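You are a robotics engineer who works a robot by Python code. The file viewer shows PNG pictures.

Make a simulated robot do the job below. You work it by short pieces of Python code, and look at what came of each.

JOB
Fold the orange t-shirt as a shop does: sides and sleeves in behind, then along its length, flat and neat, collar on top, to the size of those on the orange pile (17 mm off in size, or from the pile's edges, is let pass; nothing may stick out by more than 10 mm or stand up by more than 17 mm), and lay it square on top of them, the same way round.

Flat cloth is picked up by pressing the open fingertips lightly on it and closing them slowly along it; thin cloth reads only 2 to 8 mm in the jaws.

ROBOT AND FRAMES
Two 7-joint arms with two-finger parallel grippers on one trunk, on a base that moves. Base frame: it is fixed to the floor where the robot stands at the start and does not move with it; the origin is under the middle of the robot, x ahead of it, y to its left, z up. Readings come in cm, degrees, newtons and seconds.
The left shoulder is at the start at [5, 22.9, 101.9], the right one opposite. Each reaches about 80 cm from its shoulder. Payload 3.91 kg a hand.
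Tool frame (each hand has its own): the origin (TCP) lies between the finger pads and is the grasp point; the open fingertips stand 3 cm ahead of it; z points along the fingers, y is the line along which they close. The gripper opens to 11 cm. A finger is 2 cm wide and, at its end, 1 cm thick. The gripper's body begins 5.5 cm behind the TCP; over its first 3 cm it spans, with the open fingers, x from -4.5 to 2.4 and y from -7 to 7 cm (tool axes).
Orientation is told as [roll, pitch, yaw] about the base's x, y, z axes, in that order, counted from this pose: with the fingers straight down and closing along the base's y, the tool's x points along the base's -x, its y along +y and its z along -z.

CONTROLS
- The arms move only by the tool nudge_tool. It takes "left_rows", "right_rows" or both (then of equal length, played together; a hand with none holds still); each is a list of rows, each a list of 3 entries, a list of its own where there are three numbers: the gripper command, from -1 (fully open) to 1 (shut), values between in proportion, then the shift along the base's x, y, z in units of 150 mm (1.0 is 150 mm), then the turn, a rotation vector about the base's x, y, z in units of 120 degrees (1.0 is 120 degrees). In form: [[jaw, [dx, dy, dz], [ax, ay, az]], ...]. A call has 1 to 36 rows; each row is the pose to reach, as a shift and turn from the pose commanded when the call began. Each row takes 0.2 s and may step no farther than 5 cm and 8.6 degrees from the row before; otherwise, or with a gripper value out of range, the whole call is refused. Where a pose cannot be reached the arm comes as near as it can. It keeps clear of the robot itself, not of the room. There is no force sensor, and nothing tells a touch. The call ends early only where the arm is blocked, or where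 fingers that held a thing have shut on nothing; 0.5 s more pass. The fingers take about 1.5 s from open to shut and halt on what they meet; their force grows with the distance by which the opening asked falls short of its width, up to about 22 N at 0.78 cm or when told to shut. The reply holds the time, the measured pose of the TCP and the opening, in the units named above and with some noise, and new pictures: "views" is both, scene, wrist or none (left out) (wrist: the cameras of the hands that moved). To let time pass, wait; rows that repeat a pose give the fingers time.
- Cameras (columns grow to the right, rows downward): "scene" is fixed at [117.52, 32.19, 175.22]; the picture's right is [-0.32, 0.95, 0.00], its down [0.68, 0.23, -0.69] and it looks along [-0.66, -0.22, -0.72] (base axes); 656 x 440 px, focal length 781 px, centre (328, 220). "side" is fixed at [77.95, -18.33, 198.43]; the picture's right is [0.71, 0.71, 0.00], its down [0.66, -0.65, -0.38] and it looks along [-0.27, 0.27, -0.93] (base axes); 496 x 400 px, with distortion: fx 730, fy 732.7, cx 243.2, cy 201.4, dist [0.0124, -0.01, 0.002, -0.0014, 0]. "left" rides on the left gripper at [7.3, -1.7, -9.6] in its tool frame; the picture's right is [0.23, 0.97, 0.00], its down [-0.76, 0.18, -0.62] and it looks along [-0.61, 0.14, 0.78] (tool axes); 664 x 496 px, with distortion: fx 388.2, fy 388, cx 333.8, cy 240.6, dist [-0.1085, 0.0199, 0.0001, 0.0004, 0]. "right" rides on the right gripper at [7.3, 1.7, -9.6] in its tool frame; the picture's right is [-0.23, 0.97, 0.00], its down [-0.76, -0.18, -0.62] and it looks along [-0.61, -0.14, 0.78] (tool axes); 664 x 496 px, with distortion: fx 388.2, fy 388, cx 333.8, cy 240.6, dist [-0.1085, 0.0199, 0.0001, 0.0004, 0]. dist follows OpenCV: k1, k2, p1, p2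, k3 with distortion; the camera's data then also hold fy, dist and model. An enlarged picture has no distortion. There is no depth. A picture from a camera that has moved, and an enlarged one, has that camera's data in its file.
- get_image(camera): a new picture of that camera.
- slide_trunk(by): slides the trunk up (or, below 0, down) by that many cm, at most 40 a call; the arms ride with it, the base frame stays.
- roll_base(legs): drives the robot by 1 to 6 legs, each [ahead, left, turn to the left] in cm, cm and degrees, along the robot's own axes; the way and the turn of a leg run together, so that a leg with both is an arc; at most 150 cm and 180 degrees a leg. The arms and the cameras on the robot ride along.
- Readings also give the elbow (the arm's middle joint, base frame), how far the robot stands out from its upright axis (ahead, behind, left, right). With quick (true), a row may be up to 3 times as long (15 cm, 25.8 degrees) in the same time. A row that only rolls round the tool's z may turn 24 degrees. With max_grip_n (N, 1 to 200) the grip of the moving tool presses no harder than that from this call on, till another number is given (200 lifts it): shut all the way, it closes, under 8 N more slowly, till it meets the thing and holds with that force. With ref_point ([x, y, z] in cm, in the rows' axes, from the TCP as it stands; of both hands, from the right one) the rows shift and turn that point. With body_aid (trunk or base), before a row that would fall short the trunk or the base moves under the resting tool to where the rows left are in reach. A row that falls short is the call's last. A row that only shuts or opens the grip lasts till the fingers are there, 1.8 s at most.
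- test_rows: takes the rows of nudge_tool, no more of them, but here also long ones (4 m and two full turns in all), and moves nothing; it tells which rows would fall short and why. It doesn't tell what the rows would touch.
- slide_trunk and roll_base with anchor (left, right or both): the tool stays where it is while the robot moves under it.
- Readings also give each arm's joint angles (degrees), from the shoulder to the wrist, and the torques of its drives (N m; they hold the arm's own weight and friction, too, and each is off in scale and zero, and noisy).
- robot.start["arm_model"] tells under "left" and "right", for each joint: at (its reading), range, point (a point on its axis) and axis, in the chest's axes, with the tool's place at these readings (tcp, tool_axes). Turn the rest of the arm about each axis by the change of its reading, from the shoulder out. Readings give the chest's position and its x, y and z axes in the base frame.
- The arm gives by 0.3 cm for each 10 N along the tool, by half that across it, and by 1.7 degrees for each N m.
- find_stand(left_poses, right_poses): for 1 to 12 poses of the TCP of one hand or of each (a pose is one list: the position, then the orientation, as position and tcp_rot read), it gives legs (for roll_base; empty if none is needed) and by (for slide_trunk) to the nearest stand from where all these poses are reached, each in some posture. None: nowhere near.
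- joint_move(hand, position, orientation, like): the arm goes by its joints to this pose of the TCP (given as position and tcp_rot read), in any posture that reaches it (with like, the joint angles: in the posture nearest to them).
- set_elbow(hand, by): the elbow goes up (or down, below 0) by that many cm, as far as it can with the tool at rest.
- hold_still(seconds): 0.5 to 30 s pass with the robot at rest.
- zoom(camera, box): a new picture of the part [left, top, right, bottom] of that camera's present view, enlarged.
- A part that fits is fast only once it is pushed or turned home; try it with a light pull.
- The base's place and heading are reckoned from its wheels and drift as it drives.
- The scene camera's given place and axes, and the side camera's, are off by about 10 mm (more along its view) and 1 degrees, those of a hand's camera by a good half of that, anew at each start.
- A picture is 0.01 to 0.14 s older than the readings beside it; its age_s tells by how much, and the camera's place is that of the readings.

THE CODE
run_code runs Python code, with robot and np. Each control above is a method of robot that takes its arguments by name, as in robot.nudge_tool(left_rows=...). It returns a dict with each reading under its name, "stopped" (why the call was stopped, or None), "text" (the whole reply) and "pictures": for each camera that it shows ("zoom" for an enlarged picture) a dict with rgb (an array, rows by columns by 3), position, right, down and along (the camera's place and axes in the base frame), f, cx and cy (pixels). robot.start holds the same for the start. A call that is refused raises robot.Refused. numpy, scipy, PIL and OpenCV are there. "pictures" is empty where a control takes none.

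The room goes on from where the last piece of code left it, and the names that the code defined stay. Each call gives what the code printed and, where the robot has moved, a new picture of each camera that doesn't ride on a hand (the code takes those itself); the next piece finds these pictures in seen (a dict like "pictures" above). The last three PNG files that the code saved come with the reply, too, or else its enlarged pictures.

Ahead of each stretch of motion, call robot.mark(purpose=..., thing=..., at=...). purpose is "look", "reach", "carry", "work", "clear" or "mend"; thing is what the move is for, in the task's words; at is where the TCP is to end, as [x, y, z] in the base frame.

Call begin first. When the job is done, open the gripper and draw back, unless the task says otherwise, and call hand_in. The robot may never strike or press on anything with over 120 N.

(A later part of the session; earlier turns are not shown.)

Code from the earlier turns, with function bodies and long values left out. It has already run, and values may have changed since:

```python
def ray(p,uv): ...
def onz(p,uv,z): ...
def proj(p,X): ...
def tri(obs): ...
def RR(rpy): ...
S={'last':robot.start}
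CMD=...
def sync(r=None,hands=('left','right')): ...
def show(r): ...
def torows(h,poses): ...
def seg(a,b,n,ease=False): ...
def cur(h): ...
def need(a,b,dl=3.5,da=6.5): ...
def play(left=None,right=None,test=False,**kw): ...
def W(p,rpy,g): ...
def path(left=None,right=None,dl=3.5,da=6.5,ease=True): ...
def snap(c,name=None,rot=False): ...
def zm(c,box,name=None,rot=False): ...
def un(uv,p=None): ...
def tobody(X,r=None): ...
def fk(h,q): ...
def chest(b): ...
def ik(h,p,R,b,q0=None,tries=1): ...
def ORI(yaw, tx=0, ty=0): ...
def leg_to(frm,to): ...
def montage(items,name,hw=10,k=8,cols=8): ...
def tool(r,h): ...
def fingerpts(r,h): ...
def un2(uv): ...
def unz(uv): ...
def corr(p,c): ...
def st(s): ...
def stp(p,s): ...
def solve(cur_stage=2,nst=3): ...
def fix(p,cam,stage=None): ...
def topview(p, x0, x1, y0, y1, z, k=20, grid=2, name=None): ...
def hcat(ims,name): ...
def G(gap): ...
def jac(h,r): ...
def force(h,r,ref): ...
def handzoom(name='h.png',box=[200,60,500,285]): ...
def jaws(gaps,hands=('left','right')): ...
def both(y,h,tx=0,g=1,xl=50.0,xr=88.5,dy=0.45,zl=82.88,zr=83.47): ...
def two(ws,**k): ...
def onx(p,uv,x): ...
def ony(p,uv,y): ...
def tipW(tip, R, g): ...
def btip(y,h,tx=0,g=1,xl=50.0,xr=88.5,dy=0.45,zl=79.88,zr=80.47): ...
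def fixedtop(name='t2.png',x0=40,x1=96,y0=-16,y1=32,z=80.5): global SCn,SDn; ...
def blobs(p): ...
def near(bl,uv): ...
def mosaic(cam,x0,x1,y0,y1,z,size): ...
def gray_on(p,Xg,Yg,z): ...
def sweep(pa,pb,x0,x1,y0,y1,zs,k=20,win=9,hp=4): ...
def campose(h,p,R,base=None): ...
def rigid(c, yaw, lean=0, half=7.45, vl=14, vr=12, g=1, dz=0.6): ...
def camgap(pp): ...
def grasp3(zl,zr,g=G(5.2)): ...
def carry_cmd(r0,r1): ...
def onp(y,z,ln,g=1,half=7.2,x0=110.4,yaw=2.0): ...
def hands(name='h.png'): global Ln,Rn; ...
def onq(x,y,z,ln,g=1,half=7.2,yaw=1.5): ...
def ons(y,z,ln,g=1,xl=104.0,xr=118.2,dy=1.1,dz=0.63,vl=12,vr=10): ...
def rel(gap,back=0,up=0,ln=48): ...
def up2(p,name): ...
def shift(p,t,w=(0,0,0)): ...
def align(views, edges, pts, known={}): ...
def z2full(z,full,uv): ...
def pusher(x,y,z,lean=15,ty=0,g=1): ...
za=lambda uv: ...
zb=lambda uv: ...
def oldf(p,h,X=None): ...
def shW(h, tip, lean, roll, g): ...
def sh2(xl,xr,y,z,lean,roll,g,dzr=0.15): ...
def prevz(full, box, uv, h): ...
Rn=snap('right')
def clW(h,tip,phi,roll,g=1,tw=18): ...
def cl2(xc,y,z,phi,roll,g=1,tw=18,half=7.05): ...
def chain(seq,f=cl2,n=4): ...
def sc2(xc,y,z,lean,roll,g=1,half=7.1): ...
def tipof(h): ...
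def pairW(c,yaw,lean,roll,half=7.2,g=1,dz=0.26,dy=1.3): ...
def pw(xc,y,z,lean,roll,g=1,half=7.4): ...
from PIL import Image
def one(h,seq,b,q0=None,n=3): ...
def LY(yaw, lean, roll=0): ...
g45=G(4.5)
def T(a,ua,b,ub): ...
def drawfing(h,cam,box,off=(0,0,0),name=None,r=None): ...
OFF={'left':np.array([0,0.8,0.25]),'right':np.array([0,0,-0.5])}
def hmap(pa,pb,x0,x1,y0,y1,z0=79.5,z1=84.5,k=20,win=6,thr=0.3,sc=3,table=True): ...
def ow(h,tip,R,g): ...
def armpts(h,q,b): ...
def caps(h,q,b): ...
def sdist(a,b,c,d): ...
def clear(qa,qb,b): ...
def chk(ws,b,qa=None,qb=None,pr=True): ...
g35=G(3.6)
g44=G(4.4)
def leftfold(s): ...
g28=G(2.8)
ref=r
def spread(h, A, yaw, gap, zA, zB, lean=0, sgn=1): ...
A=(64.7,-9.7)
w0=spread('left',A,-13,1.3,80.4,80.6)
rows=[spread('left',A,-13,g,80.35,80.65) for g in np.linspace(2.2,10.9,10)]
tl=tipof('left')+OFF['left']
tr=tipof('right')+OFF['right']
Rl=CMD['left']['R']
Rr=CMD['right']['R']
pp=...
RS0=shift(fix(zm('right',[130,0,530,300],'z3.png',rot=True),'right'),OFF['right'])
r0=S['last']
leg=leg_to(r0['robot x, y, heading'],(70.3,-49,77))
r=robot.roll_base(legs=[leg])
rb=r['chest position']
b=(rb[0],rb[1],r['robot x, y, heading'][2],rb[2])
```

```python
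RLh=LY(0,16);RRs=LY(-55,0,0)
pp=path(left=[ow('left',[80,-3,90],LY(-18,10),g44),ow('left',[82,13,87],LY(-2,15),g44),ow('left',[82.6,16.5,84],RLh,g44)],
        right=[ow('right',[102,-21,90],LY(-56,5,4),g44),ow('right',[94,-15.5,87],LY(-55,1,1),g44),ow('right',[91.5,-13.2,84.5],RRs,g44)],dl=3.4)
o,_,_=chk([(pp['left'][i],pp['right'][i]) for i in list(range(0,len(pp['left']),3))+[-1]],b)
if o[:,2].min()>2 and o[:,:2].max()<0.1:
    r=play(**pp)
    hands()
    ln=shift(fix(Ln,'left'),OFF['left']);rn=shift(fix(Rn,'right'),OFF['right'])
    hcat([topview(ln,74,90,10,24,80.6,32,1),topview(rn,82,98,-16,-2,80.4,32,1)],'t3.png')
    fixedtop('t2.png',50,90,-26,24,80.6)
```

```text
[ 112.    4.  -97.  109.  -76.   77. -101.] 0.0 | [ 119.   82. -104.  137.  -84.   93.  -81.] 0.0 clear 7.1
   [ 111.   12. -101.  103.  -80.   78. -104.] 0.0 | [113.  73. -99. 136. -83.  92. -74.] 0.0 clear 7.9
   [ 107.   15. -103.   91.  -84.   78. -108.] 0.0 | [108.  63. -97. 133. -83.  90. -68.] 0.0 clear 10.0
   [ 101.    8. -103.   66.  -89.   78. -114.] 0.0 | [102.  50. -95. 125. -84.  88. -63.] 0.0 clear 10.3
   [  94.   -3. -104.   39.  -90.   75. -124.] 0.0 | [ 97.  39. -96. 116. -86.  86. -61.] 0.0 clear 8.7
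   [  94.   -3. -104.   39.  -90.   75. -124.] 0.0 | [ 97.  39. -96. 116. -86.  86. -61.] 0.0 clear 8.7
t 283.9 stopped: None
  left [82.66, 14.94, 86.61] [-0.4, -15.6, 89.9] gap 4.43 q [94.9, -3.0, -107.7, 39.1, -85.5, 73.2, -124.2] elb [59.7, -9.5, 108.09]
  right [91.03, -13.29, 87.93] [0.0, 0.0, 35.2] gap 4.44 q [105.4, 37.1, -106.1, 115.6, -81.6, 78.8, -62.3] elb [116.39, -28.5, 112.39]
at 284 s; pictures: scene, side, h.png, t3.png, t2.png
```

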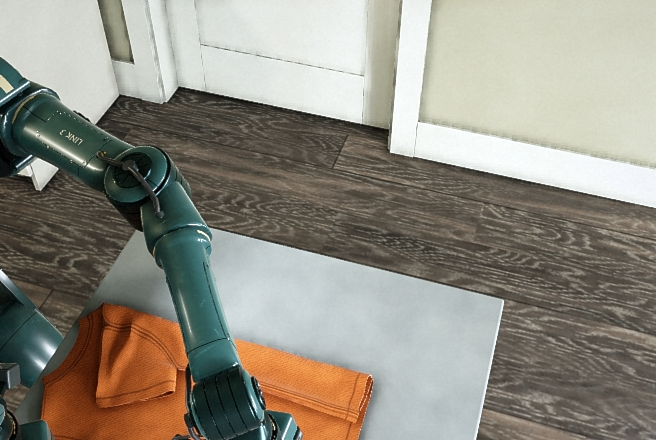

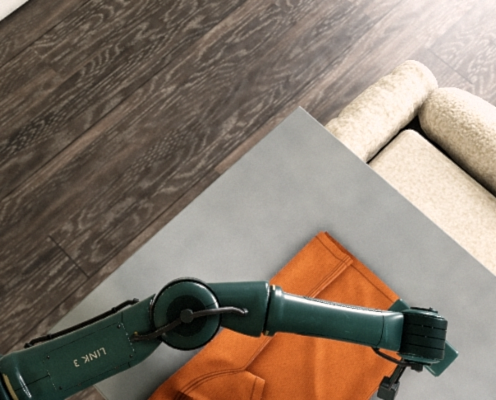

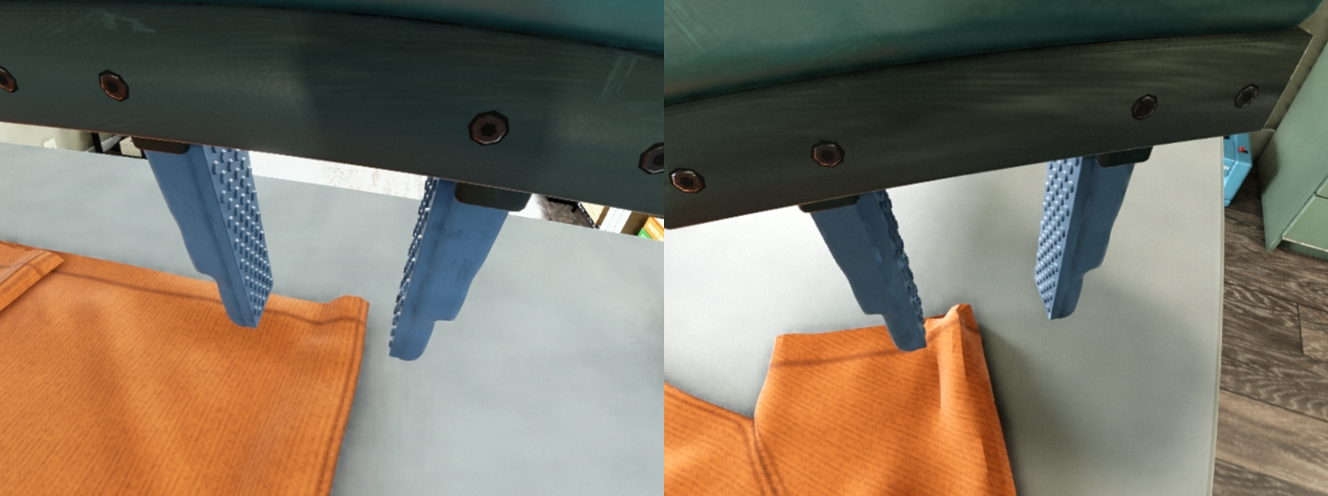

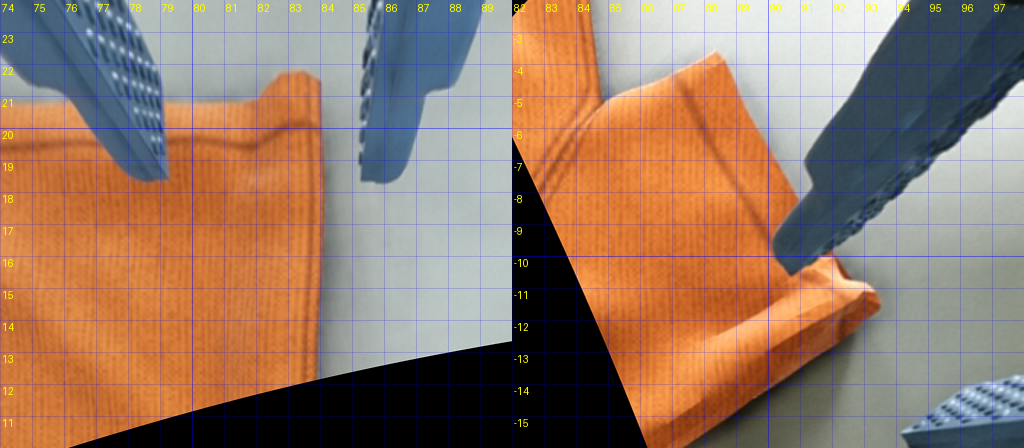

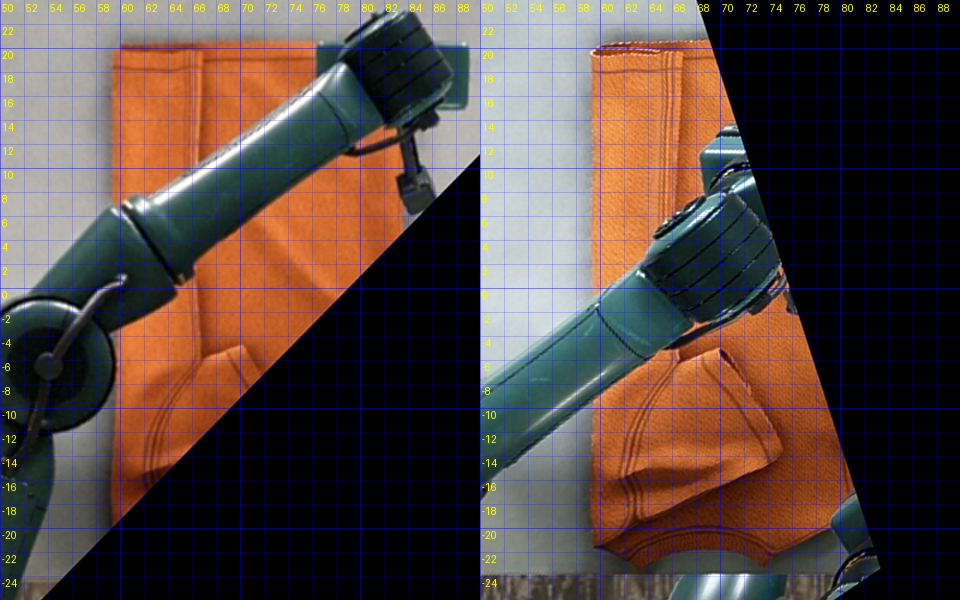

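```python
OFF['left']=np.array([-0.3,0.4,0.25]);OFF['right']=np.array([0.3,0,-0.5])
def rightfold(s):
    th=np.pi*s;k=(1-np.cos(th))/2
    Rr=ow('right',[90.15-25.9*k,-11.15-0.1*k,80.1+2.0*k+10.6*np.sin(th)],LY(-55+107*s,22*np.sin(th)**1.0-2*s,-16*s**2),1)
    L=ow('left',[81.5-8.9*k,18.8+0.1*k,80.3+0.9*k+3.6*np.sin(th)],LY(0,16+6*np.sin(th)+2*s,-28*s),1)
    return L,Rr
o,_,_=chk([rightfold(s) for s in np.linspace(0,1,9)],b)
PL=np.array([83.3,18.8]);PR=np.array([91.2,-12.7])
r=play(**path(left=[ow('left',[*PL,81.3],RLh,g44)],right=[ow('right',[*PR,81.2],RRs,g44)],dl=1.8));ref=r
zl,zr=80.5,80.3
for i in range(5):
    r=play(left=[ow('left',[*PL,zl],RLh,g44)],right=[ow('right',[*PR,zr],RRs,g44)])
    fl,fr=force('left',r,ref),force('right',r,ref)
    el=r['left_position'][2]-CMD['left']['p'][2];er=r['right_position'][2]-CMD['right']['p'][2]
    print(zl,fl,round(el,2),zr,fr,round(er,2))
    dl_=fl[2]<2;dr_=fr[2]<2.5
    if not(dl_ or dr_):break
    zl-=0.2*dl_;zr-=0.2*dr_
handzoom(box=[170,50,500,297])
```

```text
[  88.  -11. -108.   19.  -85.   71. -136.] 0.0 | [ 100.   33. -108.  110.  -87.   76.  -62.] 0.0 clear 8.4
   [  92.   -1. -107.   37.  -88.   67. -127.] 0.0 | [ 103.   31. -103.  115.  -90.   83.  -68.] 0.0 clear 9.7
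   [  93.    6. -105.   49.  -92.   64. -123.] 0.0 | [104.  26. -98. 118. -93.  88. -73.] 0.0 clear 9.1
   [  94.   12. -103.   57.  -94.   61. -121.] 0.0 | [105.  20. -93. 118. -95.  91. -79.] 0.0 clear 8.9
   [  94.   18. -103.   63.  -93.   57. -122.] 0.0 | [105.  13. -90. 116. -96.  91. -87.] 0.0 clear 9.4
   [  94.   23. -103.   67.  -92.   54. -124.] 0.0 | [105.   5. -90. 110. -96.  90. -98.] 0.0 clear 9.1
   [  93.   27. -102.   69.  -88.   51. -128.] 0.0 | [ 103.   -3.  -91.  101.  -94.   89. -112.] 0.0 clear 7.0
   [  91.   29. -102.   68.  -83.   49. -134.] 0.0 | [  99.  -11.  -93.   92.  -95.   90. -128.] 0.0 clear 5.3
   [  89.   30. -102.   66.  -77.   46. -141.] 0.0 | [  92.  -17.  -96.   84.  -99.   95. -143.] 0.0 clear 4.1
t 285.1 stopped: None
  left [83.51, 17.07, 84.39] [-0.2, -15.9, 89.9] gap 4.43 q [88.1, -16.2, -106.6, 9.8, -84.5, 73.1, -139.6] elb [66.22, -12.71, 104.52]
  right [90.94, -12.78, 84.66] [0.1, -0.1, 35.2] gap 4.44 q [101.7, 36.1, -108.1, 114.3, -85.9, 76.0, -62.0] elb [116.09, -27.71, 110.69]
t 286.4 stopped: None
  left [83.37, 17.13, 83.72] [-0.2, -15.9, 89.9] gap 4.43 q [87.1, -17.3, -106.7, 7.3, -84.5, 72.6, -140.9] elb [66.69, -12.99, 103.91]
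  right [90.94, -12.76, 83.76] [0.1, -0.1, 35.2] gap 4.44 q [100.8, 35.9, -108.6, 114.1, -87.0, 75.2, -61.8] elb [116.01, -27.61, 110.3]
80.5 [0.1 0.5 0.2] 0.59 80.3 [ 0.5 -0.8  1.3] -0.04
t 287.0 stopped: None
  left [83.36, 17.15, 83.53] [-0.2, -15.9, 89.9] gap 4.43 q [86.9, -17.3, -106.7, 7.3, -84.6, 72.4, -140.8] elb [66.72, -13.02, 103.79]
  right [90.96, -12.77, 83.55] [0.1, -0.1, 35.2] gap 4.44 q [100.6, 35.9, -108.8, 114.1, -87.3, 75.1, -61.7] elb [115.99, -27.6, 110.2]
80.3 [-0.3 -0.7  1.9] 0.6 80.1 [ 1.3 -1.   2.2] -0.05
t 287.5 stopped: None
  left [83.39, 17.11, 83.27] [-0.2, -16.0, 89.9] gap 4.43 q [86.7, -17.2, -106.8, 7.5, -84.6, 72.1, -140.7] elb [66.61, -13.0, 103.7]
  right [90.94, -12.75, 83.45] [0.2, -0.1, 35.2] gap 4.43 q [100.4, 35.9, -108.8, 114.1, -87.5, 74.9, -61.7] elb [116.01, -27.59, 110.09]
80.1 [-0.2 -0.5  1.5] 0.54 79.89999999999999 [ 0.4 -0.2  3.2] 0.05
t 288.2 stopped: None
  left [83.36, 17.11, 83.06] [-0.2, -16.0, 89.9] gap 4.43 q [86.7, -16.2, -107.1, 9.5, -84.7, 71.7, -139.6] elb [66.21, -12.68, 103.8]
  right [90.95, -12.76, 83.44] [0.3, -0.1, 35.2] gap 4.44 q [100.3, 35.9, -108.9, 114.1, -87.7, 74.8, -61.6] elb [116.01, -27.59, 110.09]
79.89999999999999 [-0.6  0.8 -0.4] 0.53 79.89999999999999 [ 0.7 -0.5  4. ] 0.04
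t 288.7 stopped: None
  left [83.39, 17.02, 82.93] [-0.2, -15.9, 89.9] gap 4.43 q [86.7, -15.9, -107.2, 10.4, -84.8, 71.6, -139.0] elb [66.0, -12.61, 103.8]
  right [90.94, -12.76, 83.45] [0.3, -0.1, 35.2] gap 4.43 q [100.3, 35.9, -108.9, 114.1, -87.7, 74.8, -61.6] elb [116.01, -27.59, 110.09]
79.69999999999999 [-0.3  0.5  1.3] 0.6 79.89999999999999 [ 0.7 -0.9  4.3] 0.05
at 289 s; pictures: scene, side, h.png
```

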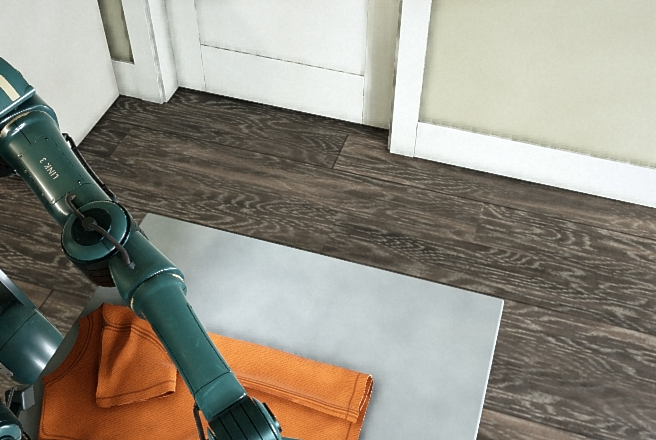

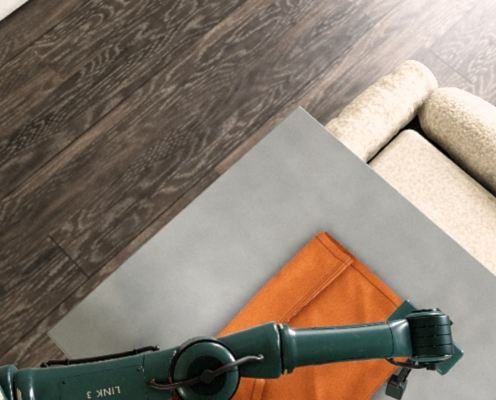

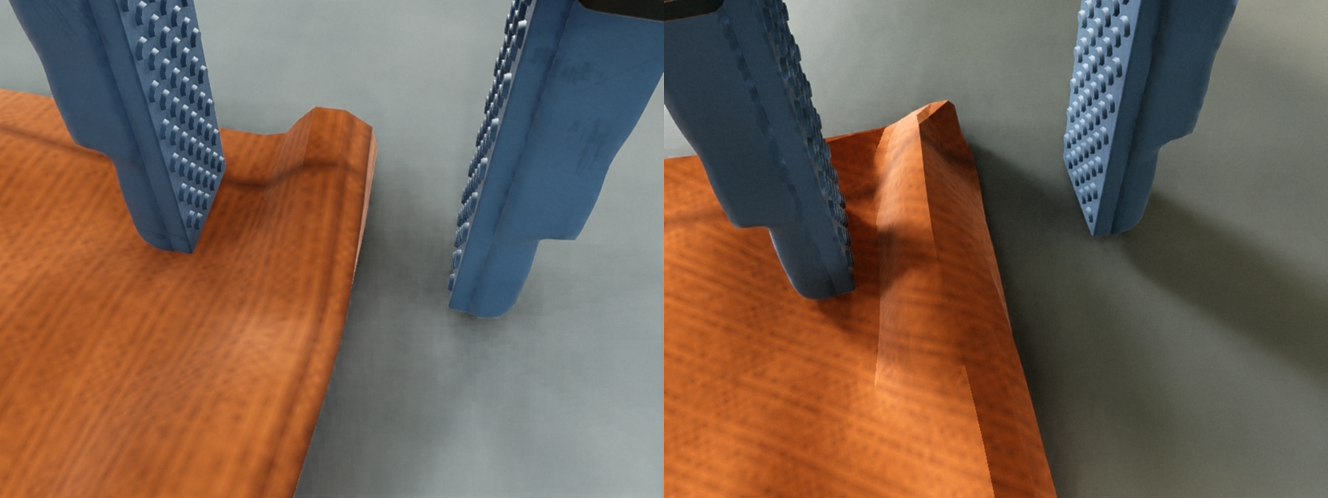

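```python
sync(hands=('left',))
tl=tipof('left')+OFF['left'];print(tl)
nR=np.array([np.cos(np.radians(-55)),np.sin(np.radians(-55))])
gs=(3.8,3.2,2.6,2.0,1.4,0.8,0.3)
Lr=[ow('left',[tl[0]-(4.4-g)/2*0.85,tl[1],tl[2]-0.05],RLh,G(g)) for g in gs]
Rr_=[ow('right',[*(PR-nR*(4.4-g)/2*0.9),79.95],RRs,G(g)) for g in gs]
Lr.append((Lr[-1][0],RLh,1));Rr_.append((Rr_[-1][0],RRs,1))
r=play(left=Lr,right=Rr_);print(tipof('left')+OFF['left'],tipof('right')+OFF['right'],r['left_position']-CMD['left']['p'])
handzoom(box=[170,50,500,297])
```

```text
[83.10190638 18.24185312 80.29479365]
t 295.6 stopped: None
  left [81.68, 17.04, 82.9] [0.1, -16.0, 90.2] gap 0.32 q [89.4, -7.0, -108.3, 26.9, -86.1, 70.5, -131.0] elb [61.82, -10.29, 105.11]
  right [89.88, -11.27, 83.44] [0.3, -0.1, 35.1] gap 0.31 q [99.6, 32.8, -108.1, 110.4, -87.0, 75.0, -62.2] elb [114.81, -26.39, 110.01]
[81.35940638 18.24185312 80.24479365] [ 90.14175147 -11.18866448  79.95      ] [0.02059362 0.02505895 0.02142126]
at 296 s; pictures: scene, side, h.png
```

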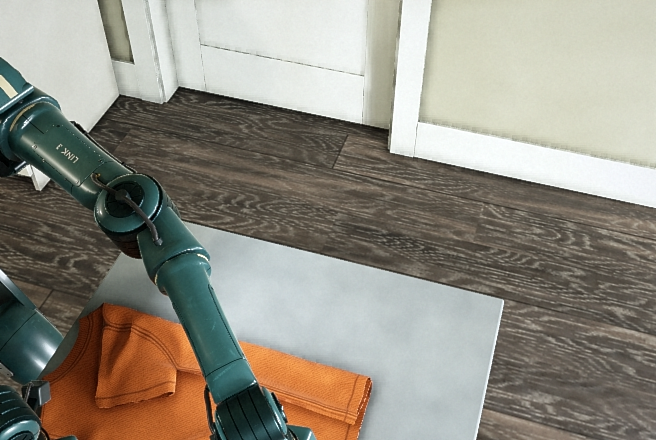

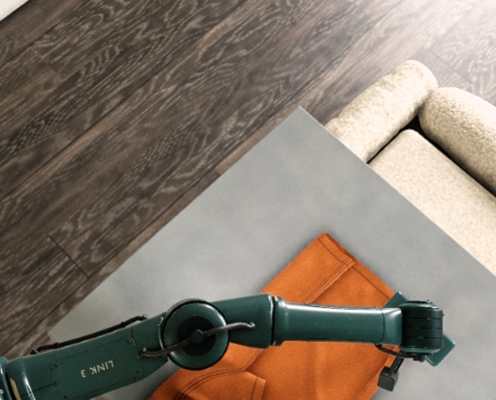

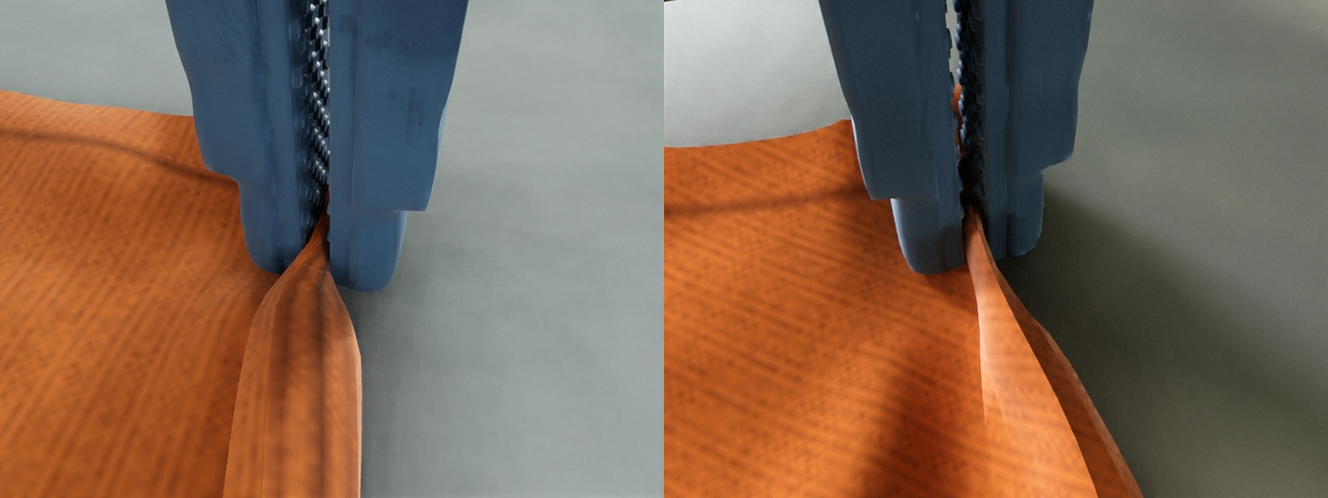

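```python
robot.mark(purpose='work',thing='orange t-shirt: fold the right side and sleeve in',at=[63.5,-11.9,85.5])
def rightfold(s):
    th=np.pi*s;k=(1-np.cos(th))/2
    Rr=ow('right',[90.14-25.8*k,-11.19-0.1*k,79.95+2.15*k+10.8*np.sin(th)],LY(-55+104*s,20*np.sin(th)-1*s,-15*s**2),1)
    L=ow('left',[81.36-8.6*k,18.24+0.2*k,80.25+0.95*k+3.6*np.sin(th)],LY(0,16+6*np.sin(th)+2*s,-28*s),1)
    return L,Rr
ss=np.linspace(0,1,25)[1:]
ws=[rightfold(s) for s in ss]
t=play(left=[w[0] for w in ws],right=[w[1] for w in ws],test=True)
if 'every row' in t['text']:
    r=play(left=[w[0] for w in ws],right=[w[1] for w in ws])
    print(r['left_position']-CMD['left']['p'],r['right_position']-CMD['right']['p'])
    hands()
    fixedtop('t2.png',50,90,-26,24,80.8)
```

```text
every row is in reach
t 300.9 stopped: None
  left [71.69, 17.28, 83.39] [-28.2, -18.2, 90.0] gap 0.29 q [87.6, 31.1, -99.2, 67.4, -80.1, 47.2, -138.8] elb [41.6, -8.69, 104.59]
  right [63.51, -11.82, 85.45] [-15.0, 0.8, 139.0] gap 0.31 q [102.4, -18.7, -104.0, 84.5, -87.3, 83.6, -140.2] elb [88.81, -19.0, 111.79]
[ 0.03841469  0.05853743 -0.07919919] [ 0.01756979  0.02282064 -0.04733613]
at 301 s; pictures: scene, side, h.png, t2.png
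```

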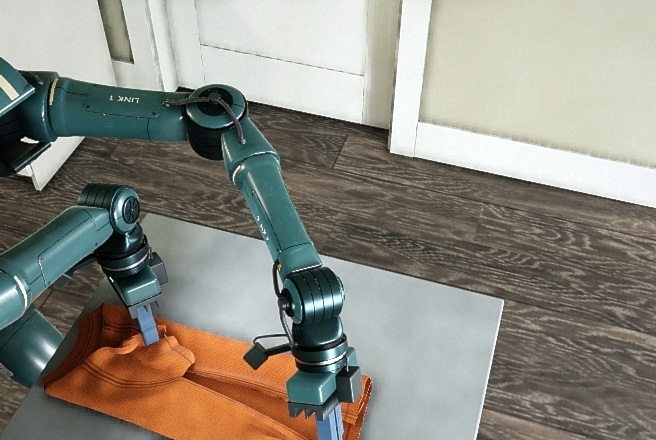

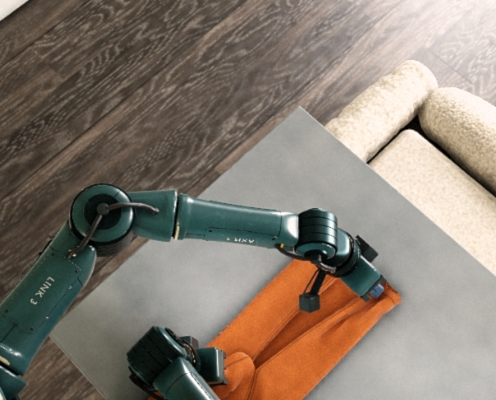

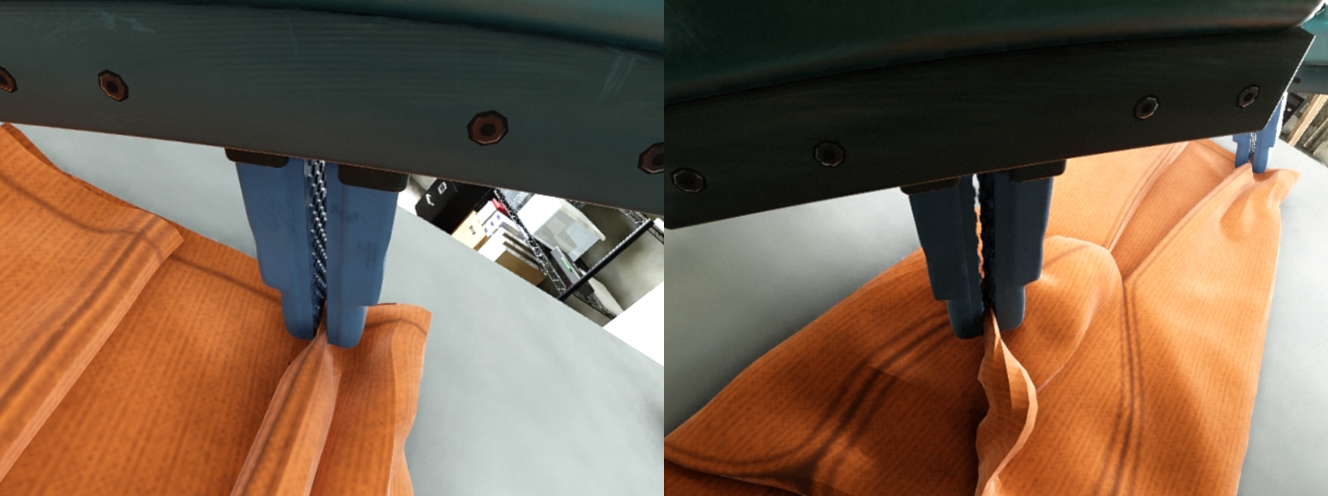

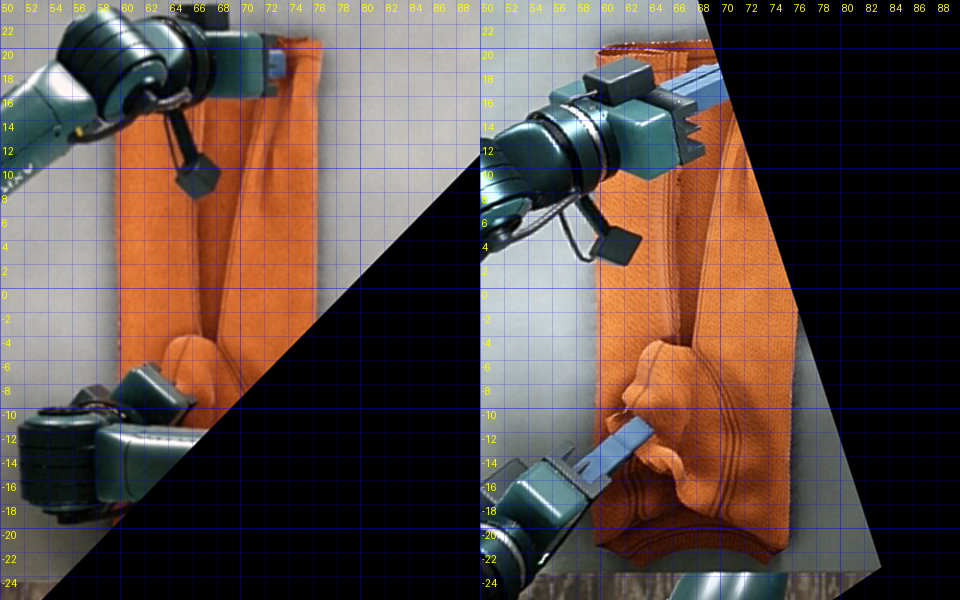

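```python
def rf2(s):
    th=np.pi*s;k=(1-np.cos(th))/2
    Rr=ow('right',[90.14-23.9*k,-11.19-0.45*k,79.95+2.05*k+10.2*np.sin(th)],LY(-55+104*s,20*np.sin(th)-1*s,-15*s**2),1)
    L=ow('left',[81.36-7.2*k,18.24+0.2*k,80.25+0.95*k+3.1*np.sin(th)],LY(0,16+6*np.sin(th)+2*s,-28*s),1)
    return L,Rr
pp=two([rf2(0.8),rf2(0.9),rf2(1.0)],dl=1.3,da=5)
print(len(pp['left']))
r=play(**pp)
hands()
fixedtop('t2.png',50,90,-26,24,80.8)
```

```text
12
t 303.8 stopped: None
  left [73.06, 17.38, 83.44] [-27.8, -17.8, 89.8] gap 0.29 q [88.8, 28.5, -100.9, 65.4, -78.6, 47.2, -138.5] elb [42.98, -8.39, 104.9]
  right [65.41, -12.23, 85.34] [-15.1, 1.2, 139.4] gap 0.31 q [102.9, -15.4, -104.1, 89.0, -87.8, 83.5, -139.5] elb [90.6, -18.8, 112.0]
at 304 s; pictures: scene, side, h.png, t2.png
```

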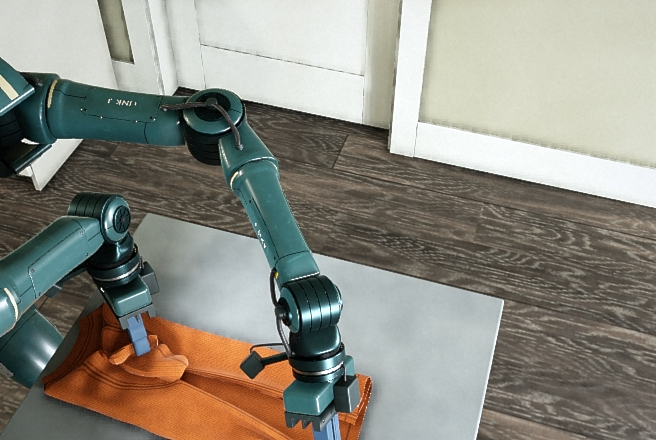

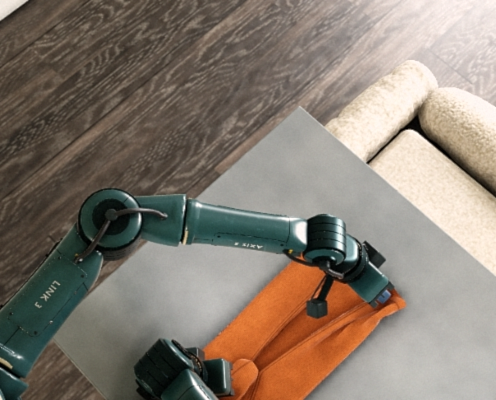

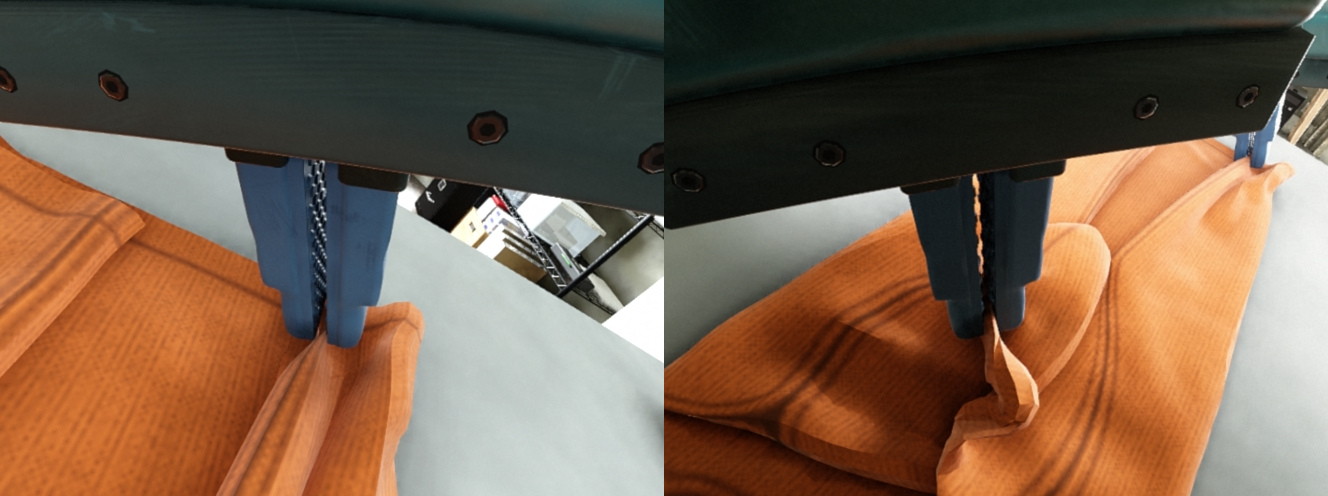

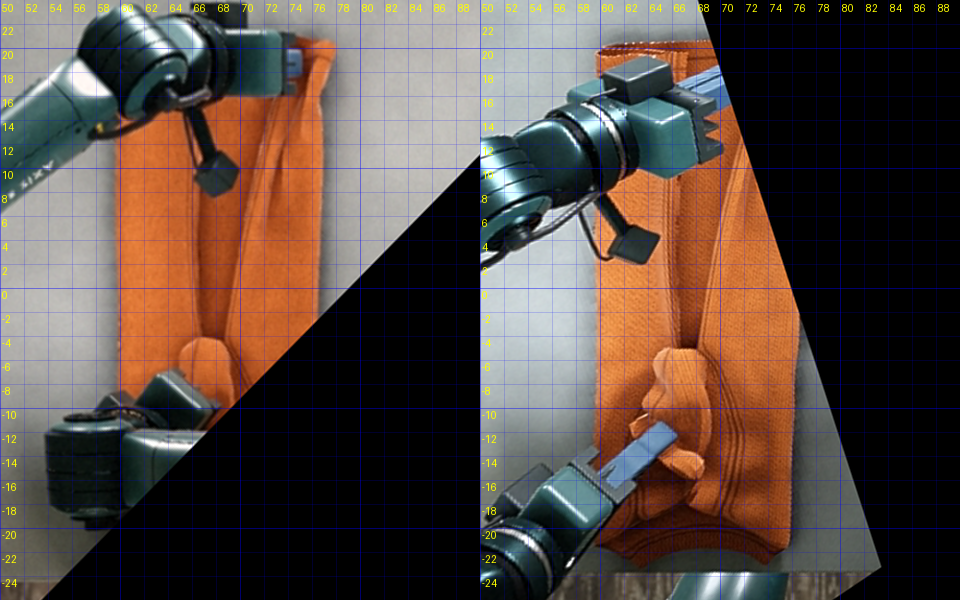

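```python
robot.mark(purpose='mend',thing='orange t-shirt: refold the right side 1 cm further out',at=[65,-12,85.5])
def rf3(x,z,s,xl,zl):
    return (ow('left',[xl,18.4,zl],LY(0,18,-28*s),1),ow('right',[x,-11.35,z],LY(-55+104*s,18*np.sin(np.pi*s)-1*s,-15*s**2),1))
up=[rf3(71.5,87.5,0.8,75.4,82.6),rf3(77.5,91.3,0.62,77.6,83.4),rf3(81,90.5,0.52,78.6,83.1)]
pp=two(up,dl=1.9,da=6)
t=play(**pp,test=True)
if 'every row' in t['text']:
    r=play(**pp)
    hands()
    fixedtop('t2.png',50,90,-26,24,80.4)
```

```text
every row is in reach
t 307.0 stopped: None
  left [78.17, 17.22, 85.51] [-14.6, -17.9, 89.9] gap 0.29 q [94.2, 13.8, -106.1, 55.6, -83.8, 57.7, -127.1] elb [50.81, -7.79, 107.79]
  right [80.48, -12.29, 93.8] [-4.2, -17.6, 89.2] gap 0.31 q [112.8, 18.5, -99.9, 117.8, -89.9, 80.9, -92.8] elb [108.0, -23.8, 117.41]
at 307 s; pictures: scene, side, h.png, t2.png
```

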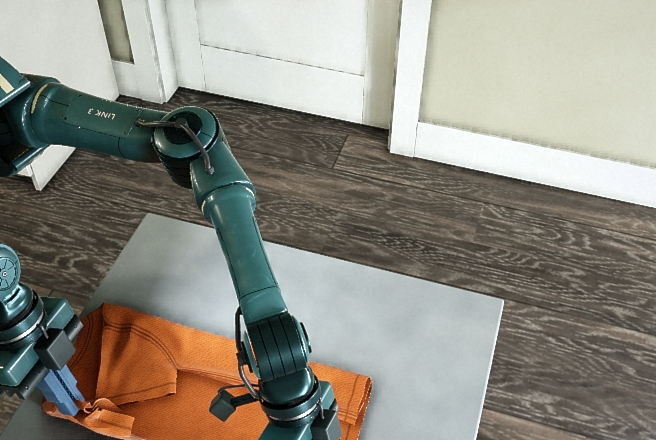

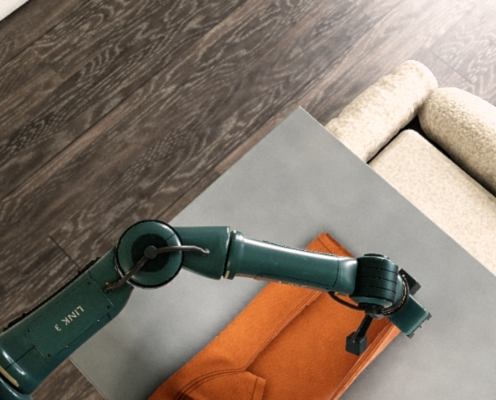

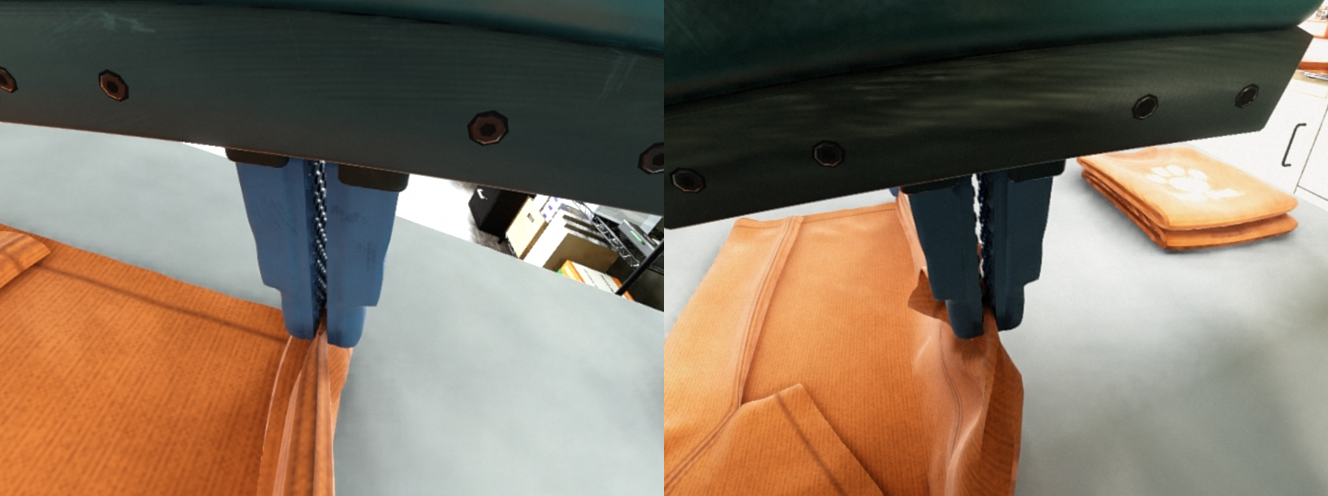

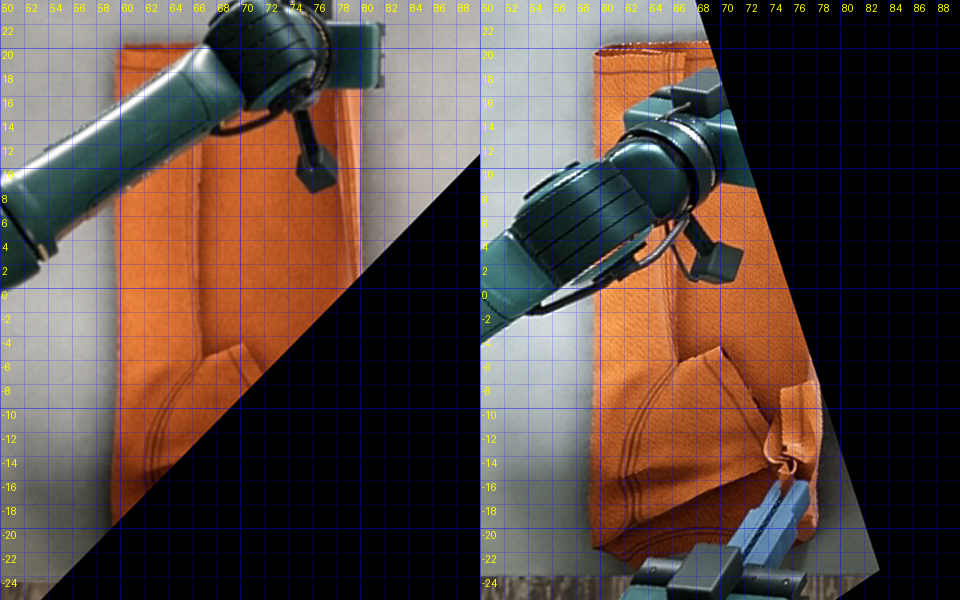

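```python
robot.mark(purpose='work',thing='orange t-shirt: fold the right side and sleeve in',at=[65,-12,85.5])
dn=[rf3(76.5,90.6,0.64,77.0,83.1),rf3(71,86.7,0.83,75.1,82.2),rf3(66.0,82.6,1.0,73.6,81.3)]
pp=two(dn,dl=1.5,da=5)
t=play(**pp,test=True)
if 'every row' in t['text']:
    r=play(**pp)
    hands()
    fixedtop('t2.png',50,90,-26,24,80.8)
```

```text
every row is in reach
t 310.1 stopped: None
  left [72.52, 17.24, 83.48] [-27.9, -18.2, 90.2] gap 0.29 q [88.4, 29.7, -100.5, 66.9, -79.8, 46.8, -137.7] elb [42.29, -8.5, 105.01]
  right [65.16, -11.93, 85.92] [-14.8, 0.8, 139.1] gap 0.31 q [102.8, -15.4, -103.4, 88.2, -87.8, 83.9, -139.8] elb [90.61, -18.8, 112.21]
at 310 s; pictures: scene, side, h.png, t2.png
```

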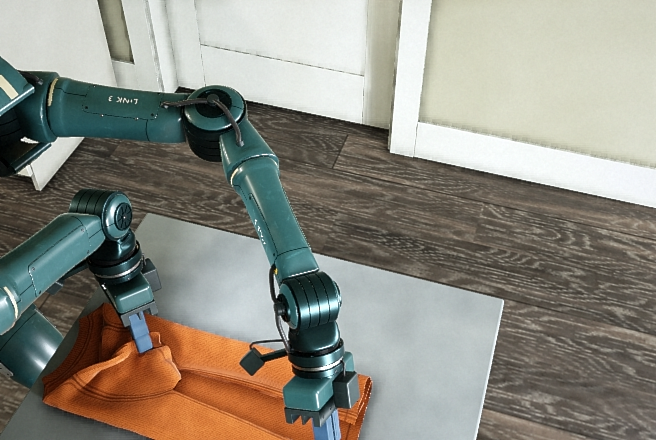

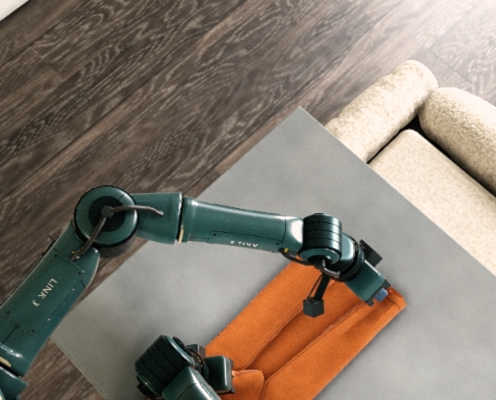

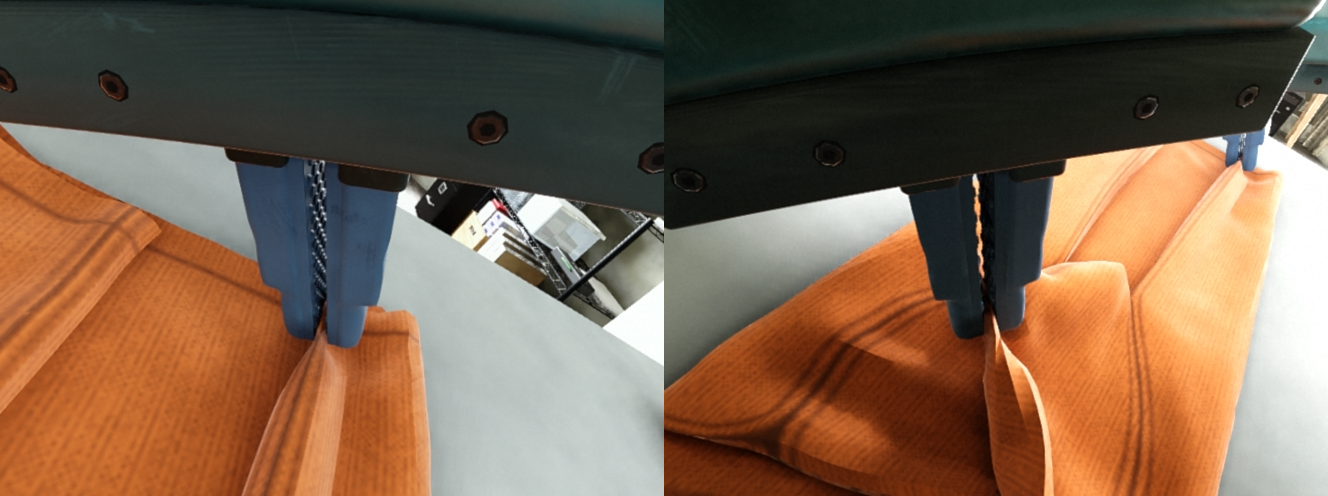

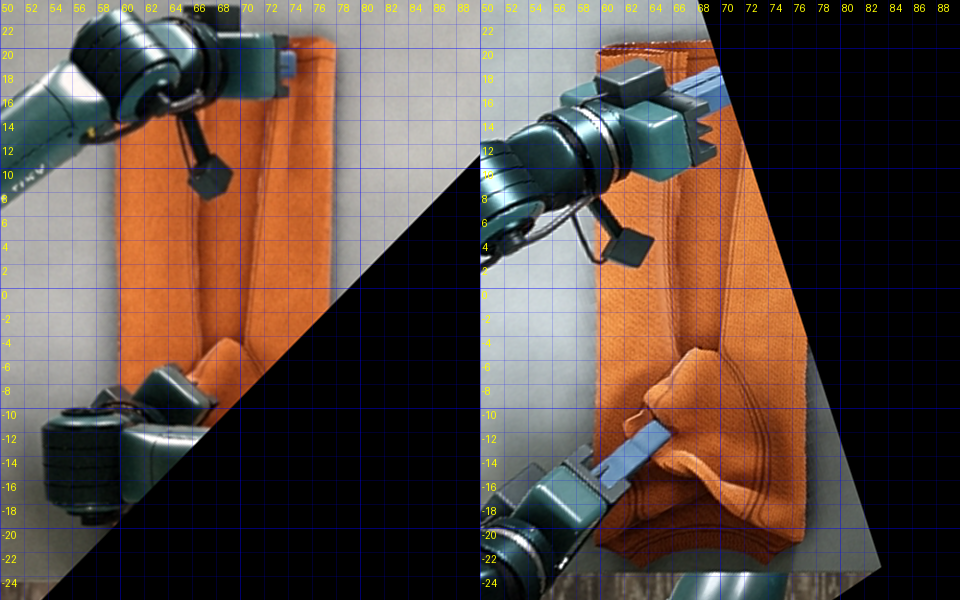

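```python
ZA=fix(zm('scene',[85,315,205,415],'z1.png'),'scene');ZB=fix(zm('side',[205,345,285,400],'zs.png'),'side')
ZR=zm('right',[130,60,430,285],'z3.png',rot=True)
hcat([Image.open('z1.png'),Image.open('zs.png')],'z.png')
```

```text
at 310 s; pictures: zs.png, z3.png, z.png
```

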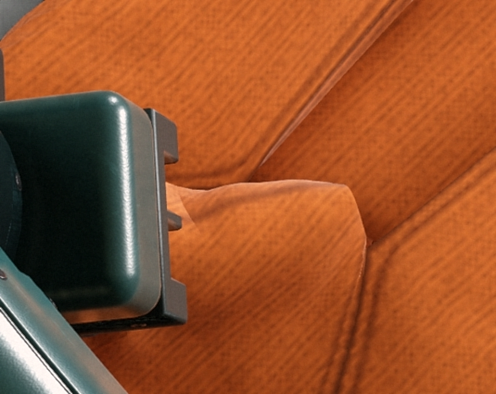

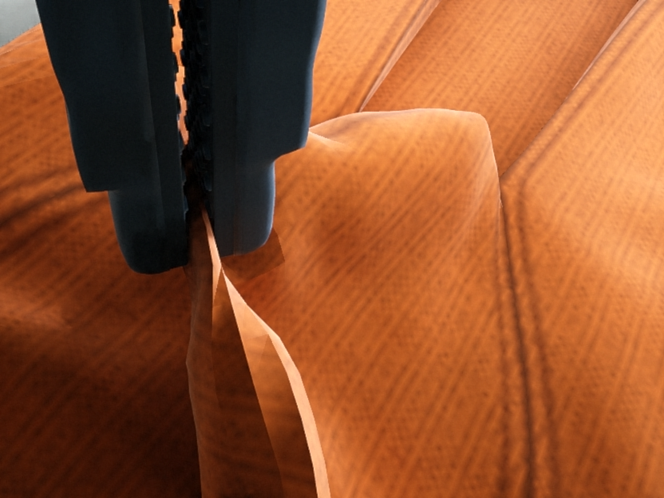

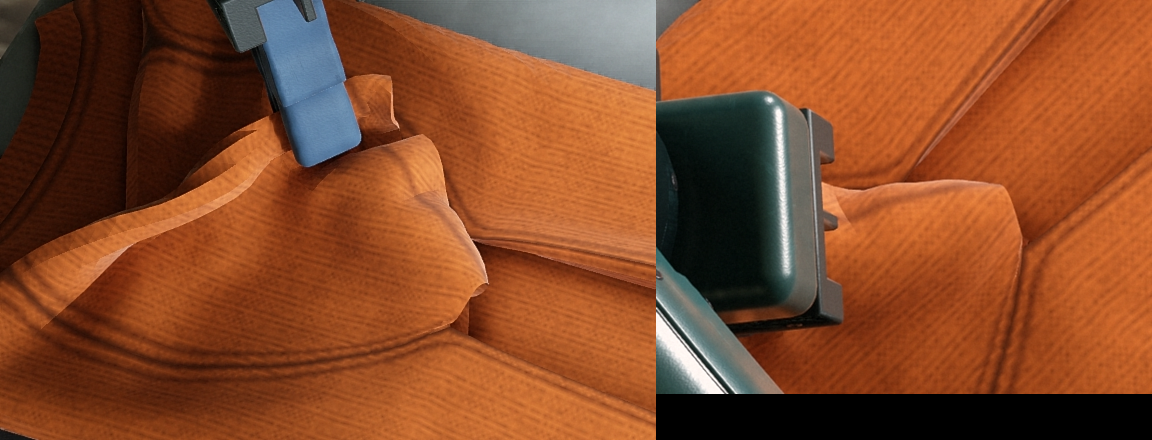

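```python
Rw=[ow('right',[68.3,-11.4,85.6],LY(42,24,-22),1)]
Lc=cur('left')
chk([(Lc,Rw[0]),(Lc,ow('right',[65.4,-11.3,82.2],LY(49,14,-25),1))],b)
pp=path(right=Rw,dl=1.0,da=5)
t=play(**pp,test=True)
if 'every row' in t['text']:
    r=play(**pp)
    ZA=fix(zm('scene',[85,315,205,415],'z1.png'),'scene');ZB=fix(zm('side',[205,345,285,400],'zs.png'),'side')
    ZR=zm('right',[130,60,430,285],'z3.png',rot=True)
    hcat([Image.open('z1.png'),Image.open('z3.png')],'z.png')
```

```text
[  88.   29. -100.   67.  -79.   47. -138.] 0.0 | [ 112.   -7. -106.  113. -108.   76. -106.] 0.0 clear 9.1
   [  88.   29. -100.   67.  -79.   47. -138.] 0.0 | [ 103.  -15. -105.  101. -107.   83. -120.] 0.0 clear 5.0
every row is in reach
t 311.8 stopped: None
  left [72.53, 17.19, 83.46] [-27.9, -18.2, 90.2] gap 0.29 q [88.5, 29.8, -100.5, 67.0, -79.9, 46.8, -137.5] elb [42.32, -8.51, 104.89]
  right [67.97, -13.08, 88.67] [-21.9, -24.0, 132.5] gap 0.31 q [110.9, -6.7, -105.4, 113.0, -108.6, 76.5, -106.3] elb [95.1, -19.81, 116.48]
at 312 s; pictures: scene, side, zs.png, z3.png, z.png
```

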